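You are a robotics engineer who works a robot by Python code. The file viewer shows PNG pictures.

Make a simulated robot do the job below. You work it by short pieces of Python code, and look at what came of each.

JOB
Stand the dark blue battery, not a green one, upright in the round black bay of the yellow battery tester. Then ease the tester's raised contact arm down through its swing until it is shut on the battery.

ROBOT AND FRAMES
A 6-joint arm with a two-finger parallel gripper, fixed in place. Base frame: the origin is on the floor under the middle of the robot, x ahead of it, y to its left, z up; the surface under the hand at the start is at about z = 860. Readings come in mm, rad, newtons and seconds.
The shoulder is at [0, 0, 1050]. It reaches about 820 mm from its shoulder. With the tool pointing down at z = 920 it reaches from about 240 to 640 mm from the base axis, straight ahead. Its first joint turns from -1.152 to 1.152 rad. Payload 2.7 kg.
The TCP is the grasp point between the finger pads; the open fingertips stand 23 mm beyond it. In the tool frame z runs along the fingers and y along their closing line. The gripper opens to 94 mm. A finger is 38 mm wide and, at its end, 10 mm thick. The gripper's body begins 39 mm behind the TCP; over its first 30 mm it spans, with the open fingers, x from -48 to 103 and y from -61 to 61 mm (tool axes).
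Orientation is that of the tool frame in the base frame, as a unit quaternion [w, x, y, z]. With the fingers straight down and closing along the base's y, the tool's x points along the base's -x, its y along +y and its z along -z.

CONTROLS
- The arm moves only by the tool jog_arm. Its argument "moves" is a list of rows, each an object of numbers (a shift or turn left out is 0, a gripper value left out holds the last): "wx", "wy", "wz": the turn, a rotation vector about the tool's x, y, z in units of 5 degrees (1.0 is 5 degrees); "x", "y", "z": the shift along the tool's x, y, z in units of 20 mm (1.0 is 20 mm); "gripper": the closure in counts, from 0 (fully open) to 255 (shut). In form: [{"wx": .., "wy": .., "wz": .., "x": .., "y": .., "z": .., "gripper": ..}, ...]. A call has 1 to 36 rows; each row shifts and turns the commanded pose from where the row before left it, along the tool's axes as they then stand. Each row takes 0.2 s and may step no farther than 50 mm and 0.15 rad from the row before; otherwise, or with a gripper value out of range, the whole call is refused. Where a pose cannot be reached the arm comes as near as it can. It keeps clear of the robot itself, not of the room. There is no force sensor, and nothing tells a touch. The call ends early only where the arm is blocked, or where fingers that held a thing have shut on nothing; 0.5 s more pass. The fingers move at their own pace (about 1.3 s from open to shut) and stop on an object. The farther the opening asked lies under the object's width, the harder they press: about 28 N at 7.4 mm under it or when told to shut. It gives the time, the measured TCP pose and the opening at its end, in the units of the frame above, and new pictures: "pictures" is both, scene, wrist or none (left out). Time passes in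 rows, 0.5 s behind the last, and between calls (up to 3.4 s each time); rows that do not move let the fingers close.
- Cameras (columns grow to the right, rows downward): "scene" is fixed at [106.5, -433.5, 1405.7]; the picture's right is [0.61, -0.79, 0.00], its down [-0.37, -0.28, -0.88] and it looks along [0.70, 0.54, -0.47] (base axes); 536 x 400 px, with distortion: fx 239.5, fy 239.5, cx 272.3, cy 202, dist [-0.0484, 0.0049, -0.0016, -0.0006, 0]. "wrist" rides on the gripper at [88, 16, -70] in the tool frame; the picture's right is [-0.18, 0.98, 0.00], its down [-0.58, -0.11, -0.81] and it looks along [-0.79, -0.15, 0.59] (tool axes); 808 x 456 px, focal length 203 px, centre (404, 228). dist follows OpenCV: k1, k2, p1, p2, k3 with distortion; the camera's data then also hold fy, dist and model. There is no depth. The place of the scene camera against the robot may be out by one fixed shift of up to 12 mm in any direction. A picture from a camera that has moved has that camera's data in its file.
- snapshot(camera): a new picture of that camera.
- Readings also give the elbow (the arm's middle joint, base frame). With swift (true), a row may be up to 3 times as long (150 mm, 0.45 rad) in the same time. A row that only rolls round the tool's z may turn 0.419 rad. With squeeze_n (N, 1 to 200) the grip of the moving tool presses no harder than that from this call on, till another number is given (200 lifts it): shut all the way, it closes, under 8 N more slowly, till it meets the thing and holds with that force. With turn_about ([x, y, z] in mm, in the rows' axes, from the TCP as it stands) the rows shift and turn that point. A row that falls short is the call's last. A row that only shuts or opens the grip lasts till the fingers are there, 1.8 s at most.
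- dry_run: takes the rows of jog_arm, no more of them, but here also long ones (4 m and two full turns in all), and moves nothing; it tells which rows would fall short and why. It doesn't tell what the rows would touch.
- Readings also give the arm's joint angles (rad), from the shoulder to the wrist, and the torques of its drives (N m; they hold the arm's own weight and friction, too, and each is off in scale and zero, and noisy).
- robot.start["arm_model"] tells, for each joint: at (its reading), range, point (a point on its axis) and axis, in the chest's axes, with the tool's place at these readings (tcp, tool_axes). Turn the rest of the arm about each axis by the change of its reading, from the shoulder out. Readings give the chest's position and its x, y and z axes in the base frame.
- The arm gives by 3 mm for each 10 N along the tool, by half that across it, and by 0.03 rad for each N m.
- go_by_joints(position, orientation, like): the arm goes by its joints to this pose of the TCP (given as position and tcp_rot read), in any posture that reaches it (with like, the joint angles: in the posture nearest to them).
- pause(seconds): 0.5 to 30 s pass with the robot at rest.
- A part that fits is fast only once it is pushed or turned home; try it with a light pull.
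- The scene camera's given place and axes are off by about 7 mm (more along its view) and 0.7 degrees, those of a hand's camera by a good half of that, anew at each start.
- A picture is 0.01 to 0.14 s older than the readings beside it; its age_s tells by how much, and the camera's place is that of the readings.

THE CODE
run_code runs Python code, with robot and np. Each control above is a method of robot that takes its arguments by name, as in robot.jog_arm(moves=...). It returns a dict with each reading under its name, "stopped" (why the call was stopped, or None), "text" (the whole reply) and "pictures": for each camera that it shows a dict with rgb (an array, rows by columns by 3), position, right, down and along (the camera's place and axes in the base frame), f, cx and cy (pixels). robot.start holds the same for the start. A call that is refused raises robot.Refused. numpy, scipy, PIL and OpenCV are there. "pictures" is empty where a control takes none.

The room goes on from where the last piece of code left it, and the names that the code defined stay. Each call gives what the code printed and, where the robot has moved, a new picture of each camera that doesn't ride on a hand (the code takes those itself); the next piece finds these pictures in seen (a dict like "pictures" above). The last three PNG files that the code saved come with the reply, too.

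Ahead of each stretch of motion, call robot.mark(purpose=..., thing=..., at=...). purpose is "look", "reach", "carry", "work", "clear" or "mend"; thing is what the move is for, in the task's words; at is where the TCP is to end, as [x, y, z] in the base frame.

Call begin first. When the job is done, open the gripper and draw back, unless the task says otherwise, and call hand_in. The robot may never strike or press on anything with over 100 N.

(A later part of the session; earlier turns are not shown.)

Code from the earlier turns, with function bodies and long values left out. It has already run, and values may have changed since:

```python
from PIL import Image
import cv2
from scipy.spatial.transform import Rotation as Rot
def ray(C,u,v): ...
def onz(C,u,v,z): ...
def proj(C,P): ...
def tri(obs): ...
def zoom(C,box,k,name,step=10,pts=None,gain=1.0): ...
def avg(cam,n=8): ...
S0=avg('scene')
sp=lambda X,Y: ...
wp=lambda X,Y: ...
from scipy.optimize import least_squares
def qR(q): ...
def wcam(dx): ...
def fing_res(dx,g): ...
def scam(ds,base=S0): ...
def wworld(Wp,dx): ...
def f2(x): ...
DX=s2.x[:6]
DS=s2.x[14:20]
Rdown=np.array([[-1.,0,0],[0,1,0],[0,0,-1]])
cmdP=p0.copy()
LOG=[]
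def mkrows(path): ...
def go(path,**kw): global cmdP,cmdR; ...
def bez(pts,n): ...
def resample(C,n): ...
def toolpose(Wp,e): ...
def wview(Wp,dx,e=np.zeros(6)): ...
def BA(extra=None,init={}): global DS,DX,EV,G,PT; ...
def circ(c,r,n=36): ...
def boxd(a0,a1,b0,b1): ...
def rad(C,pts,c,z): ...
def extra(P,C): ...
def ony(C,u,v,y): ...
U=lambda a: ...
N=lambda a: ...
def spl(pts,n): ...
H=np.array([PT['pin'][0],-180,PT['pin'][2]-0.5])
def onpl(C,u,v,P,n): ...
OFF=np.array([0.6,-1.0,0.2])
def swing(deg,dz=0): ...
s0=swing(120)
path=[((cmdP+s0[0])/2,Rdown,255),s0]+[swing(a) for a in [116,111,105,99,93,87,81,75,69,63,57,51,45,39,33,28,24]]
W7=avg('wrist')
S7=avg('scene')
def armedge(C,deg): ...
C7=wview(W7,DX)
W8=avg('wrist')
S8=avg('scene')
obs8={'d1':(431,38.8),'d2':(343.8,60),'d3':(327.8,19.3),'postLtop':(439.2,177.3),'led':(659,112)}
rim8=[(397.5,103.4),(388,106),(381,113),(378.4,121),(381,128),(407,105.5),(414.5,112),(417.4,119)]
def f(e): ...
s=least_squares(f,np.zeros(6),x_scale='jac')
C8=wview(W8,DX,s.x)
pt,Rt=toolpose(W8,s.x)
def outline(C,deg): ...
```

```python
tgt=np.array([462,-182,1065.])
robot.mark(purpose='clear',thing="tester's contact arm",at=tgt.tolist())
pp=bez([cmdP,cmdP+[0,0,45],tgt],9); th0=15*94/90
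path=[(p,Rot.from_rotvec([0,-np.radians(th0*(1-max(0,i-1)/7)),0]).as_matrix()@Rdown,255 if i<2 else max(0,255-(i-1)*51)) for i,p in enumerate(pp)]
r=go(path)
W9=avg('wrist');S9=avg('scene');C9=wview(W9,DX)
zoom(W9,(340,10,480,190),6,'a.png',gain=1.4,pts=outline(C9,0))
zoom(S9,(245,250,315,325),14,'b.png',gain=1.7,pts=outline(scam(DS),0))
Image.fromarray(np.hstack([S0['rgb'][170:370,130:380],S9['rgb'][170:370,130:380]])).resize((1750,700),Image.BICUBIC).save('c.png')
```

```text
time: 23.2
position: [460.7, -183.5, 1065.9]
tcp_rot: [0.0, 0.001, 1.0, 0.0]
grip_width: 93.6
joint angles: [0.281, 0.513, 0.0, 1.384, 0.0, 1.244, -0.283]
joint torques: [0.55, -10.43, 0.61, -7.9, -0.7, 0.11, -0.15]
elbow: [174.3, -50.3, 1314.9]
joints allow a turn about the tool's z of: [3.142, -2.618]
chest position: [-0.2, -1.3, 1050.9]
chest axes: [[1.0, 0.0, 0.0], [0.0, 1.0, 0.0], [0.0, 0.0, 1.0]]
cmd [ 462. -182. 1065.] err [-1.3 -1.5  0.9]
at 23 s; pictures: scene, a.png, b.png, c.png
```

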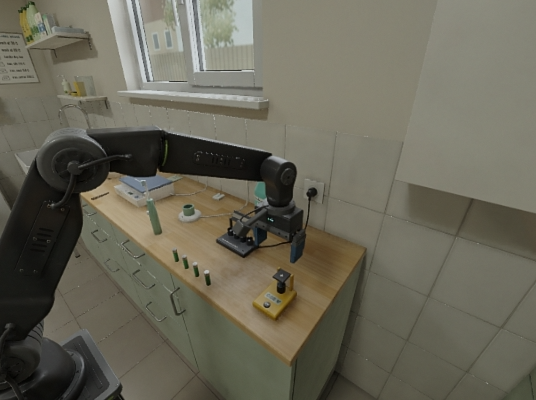

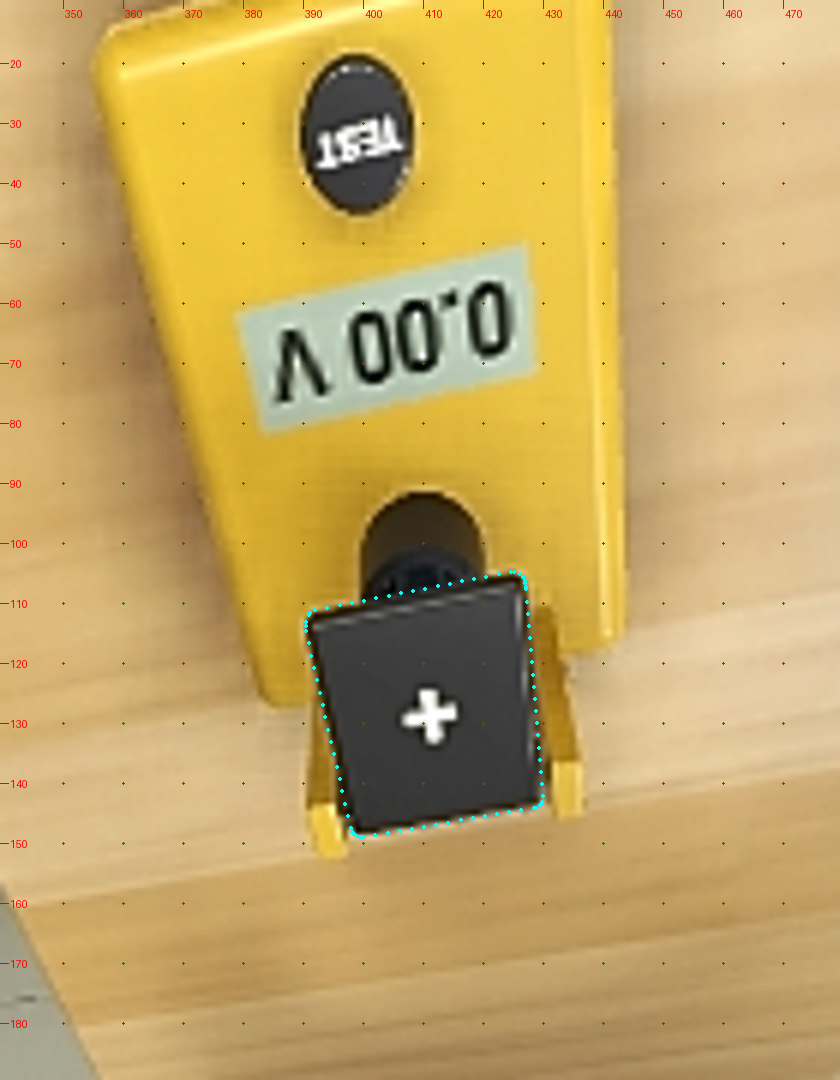

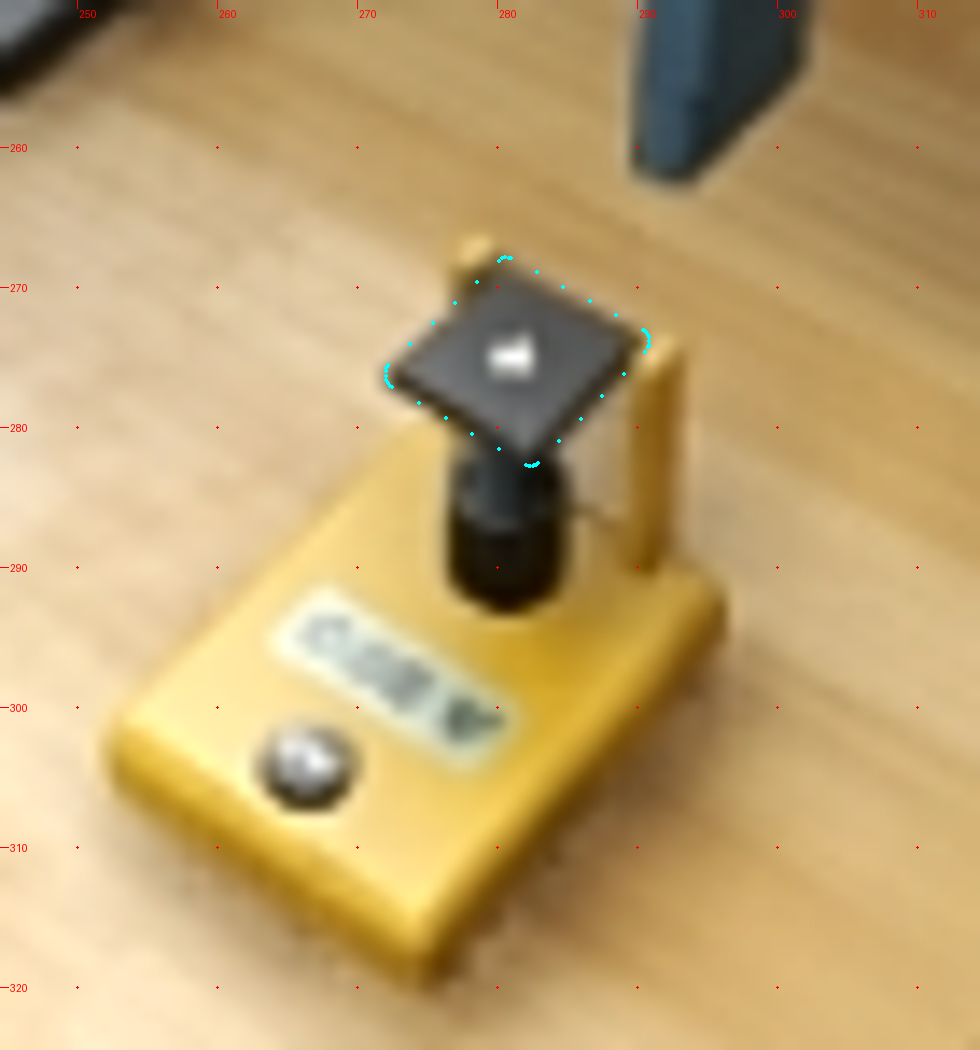

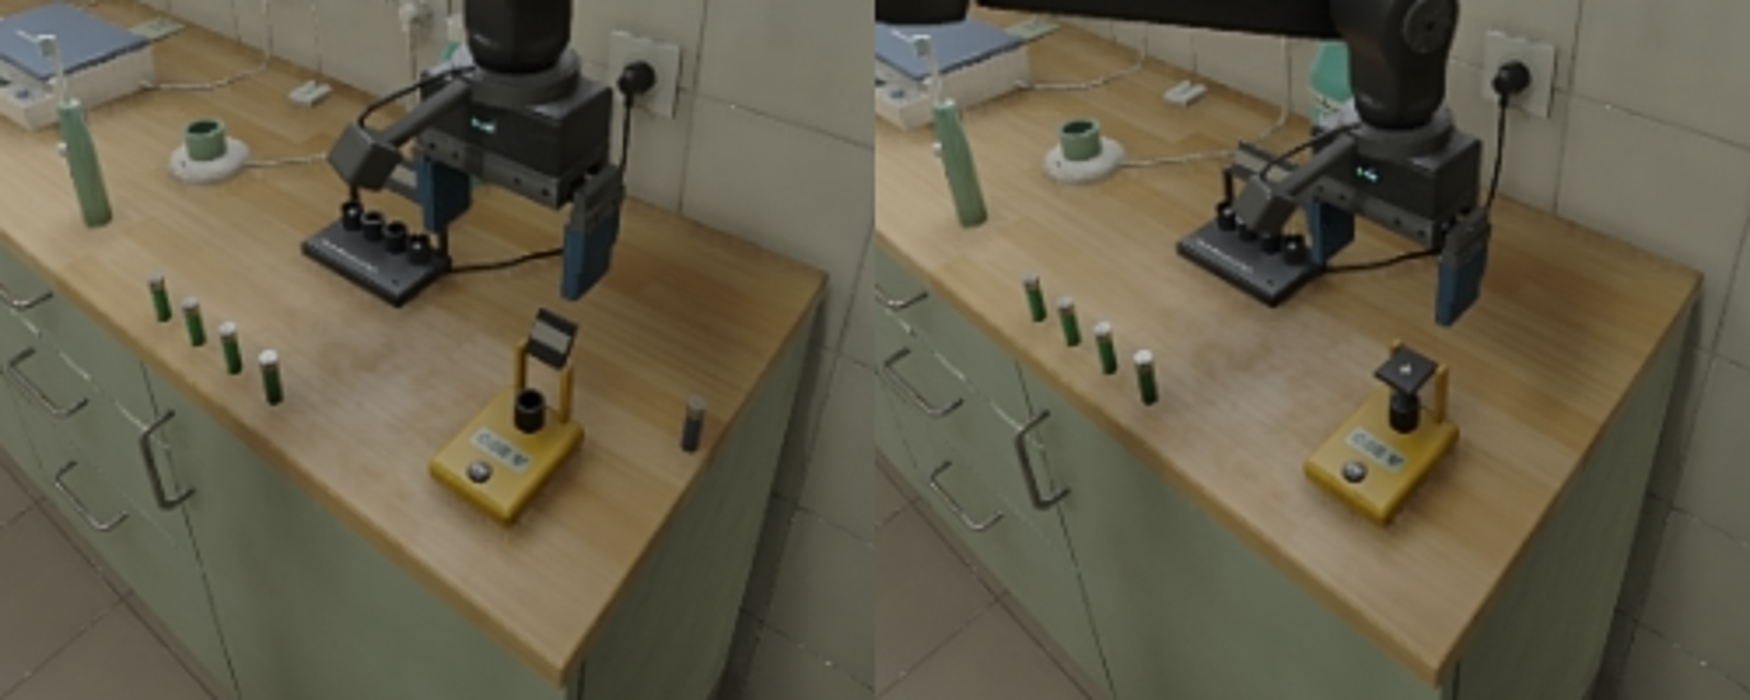

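Request:
hand_in()

```text
Handed in.
```

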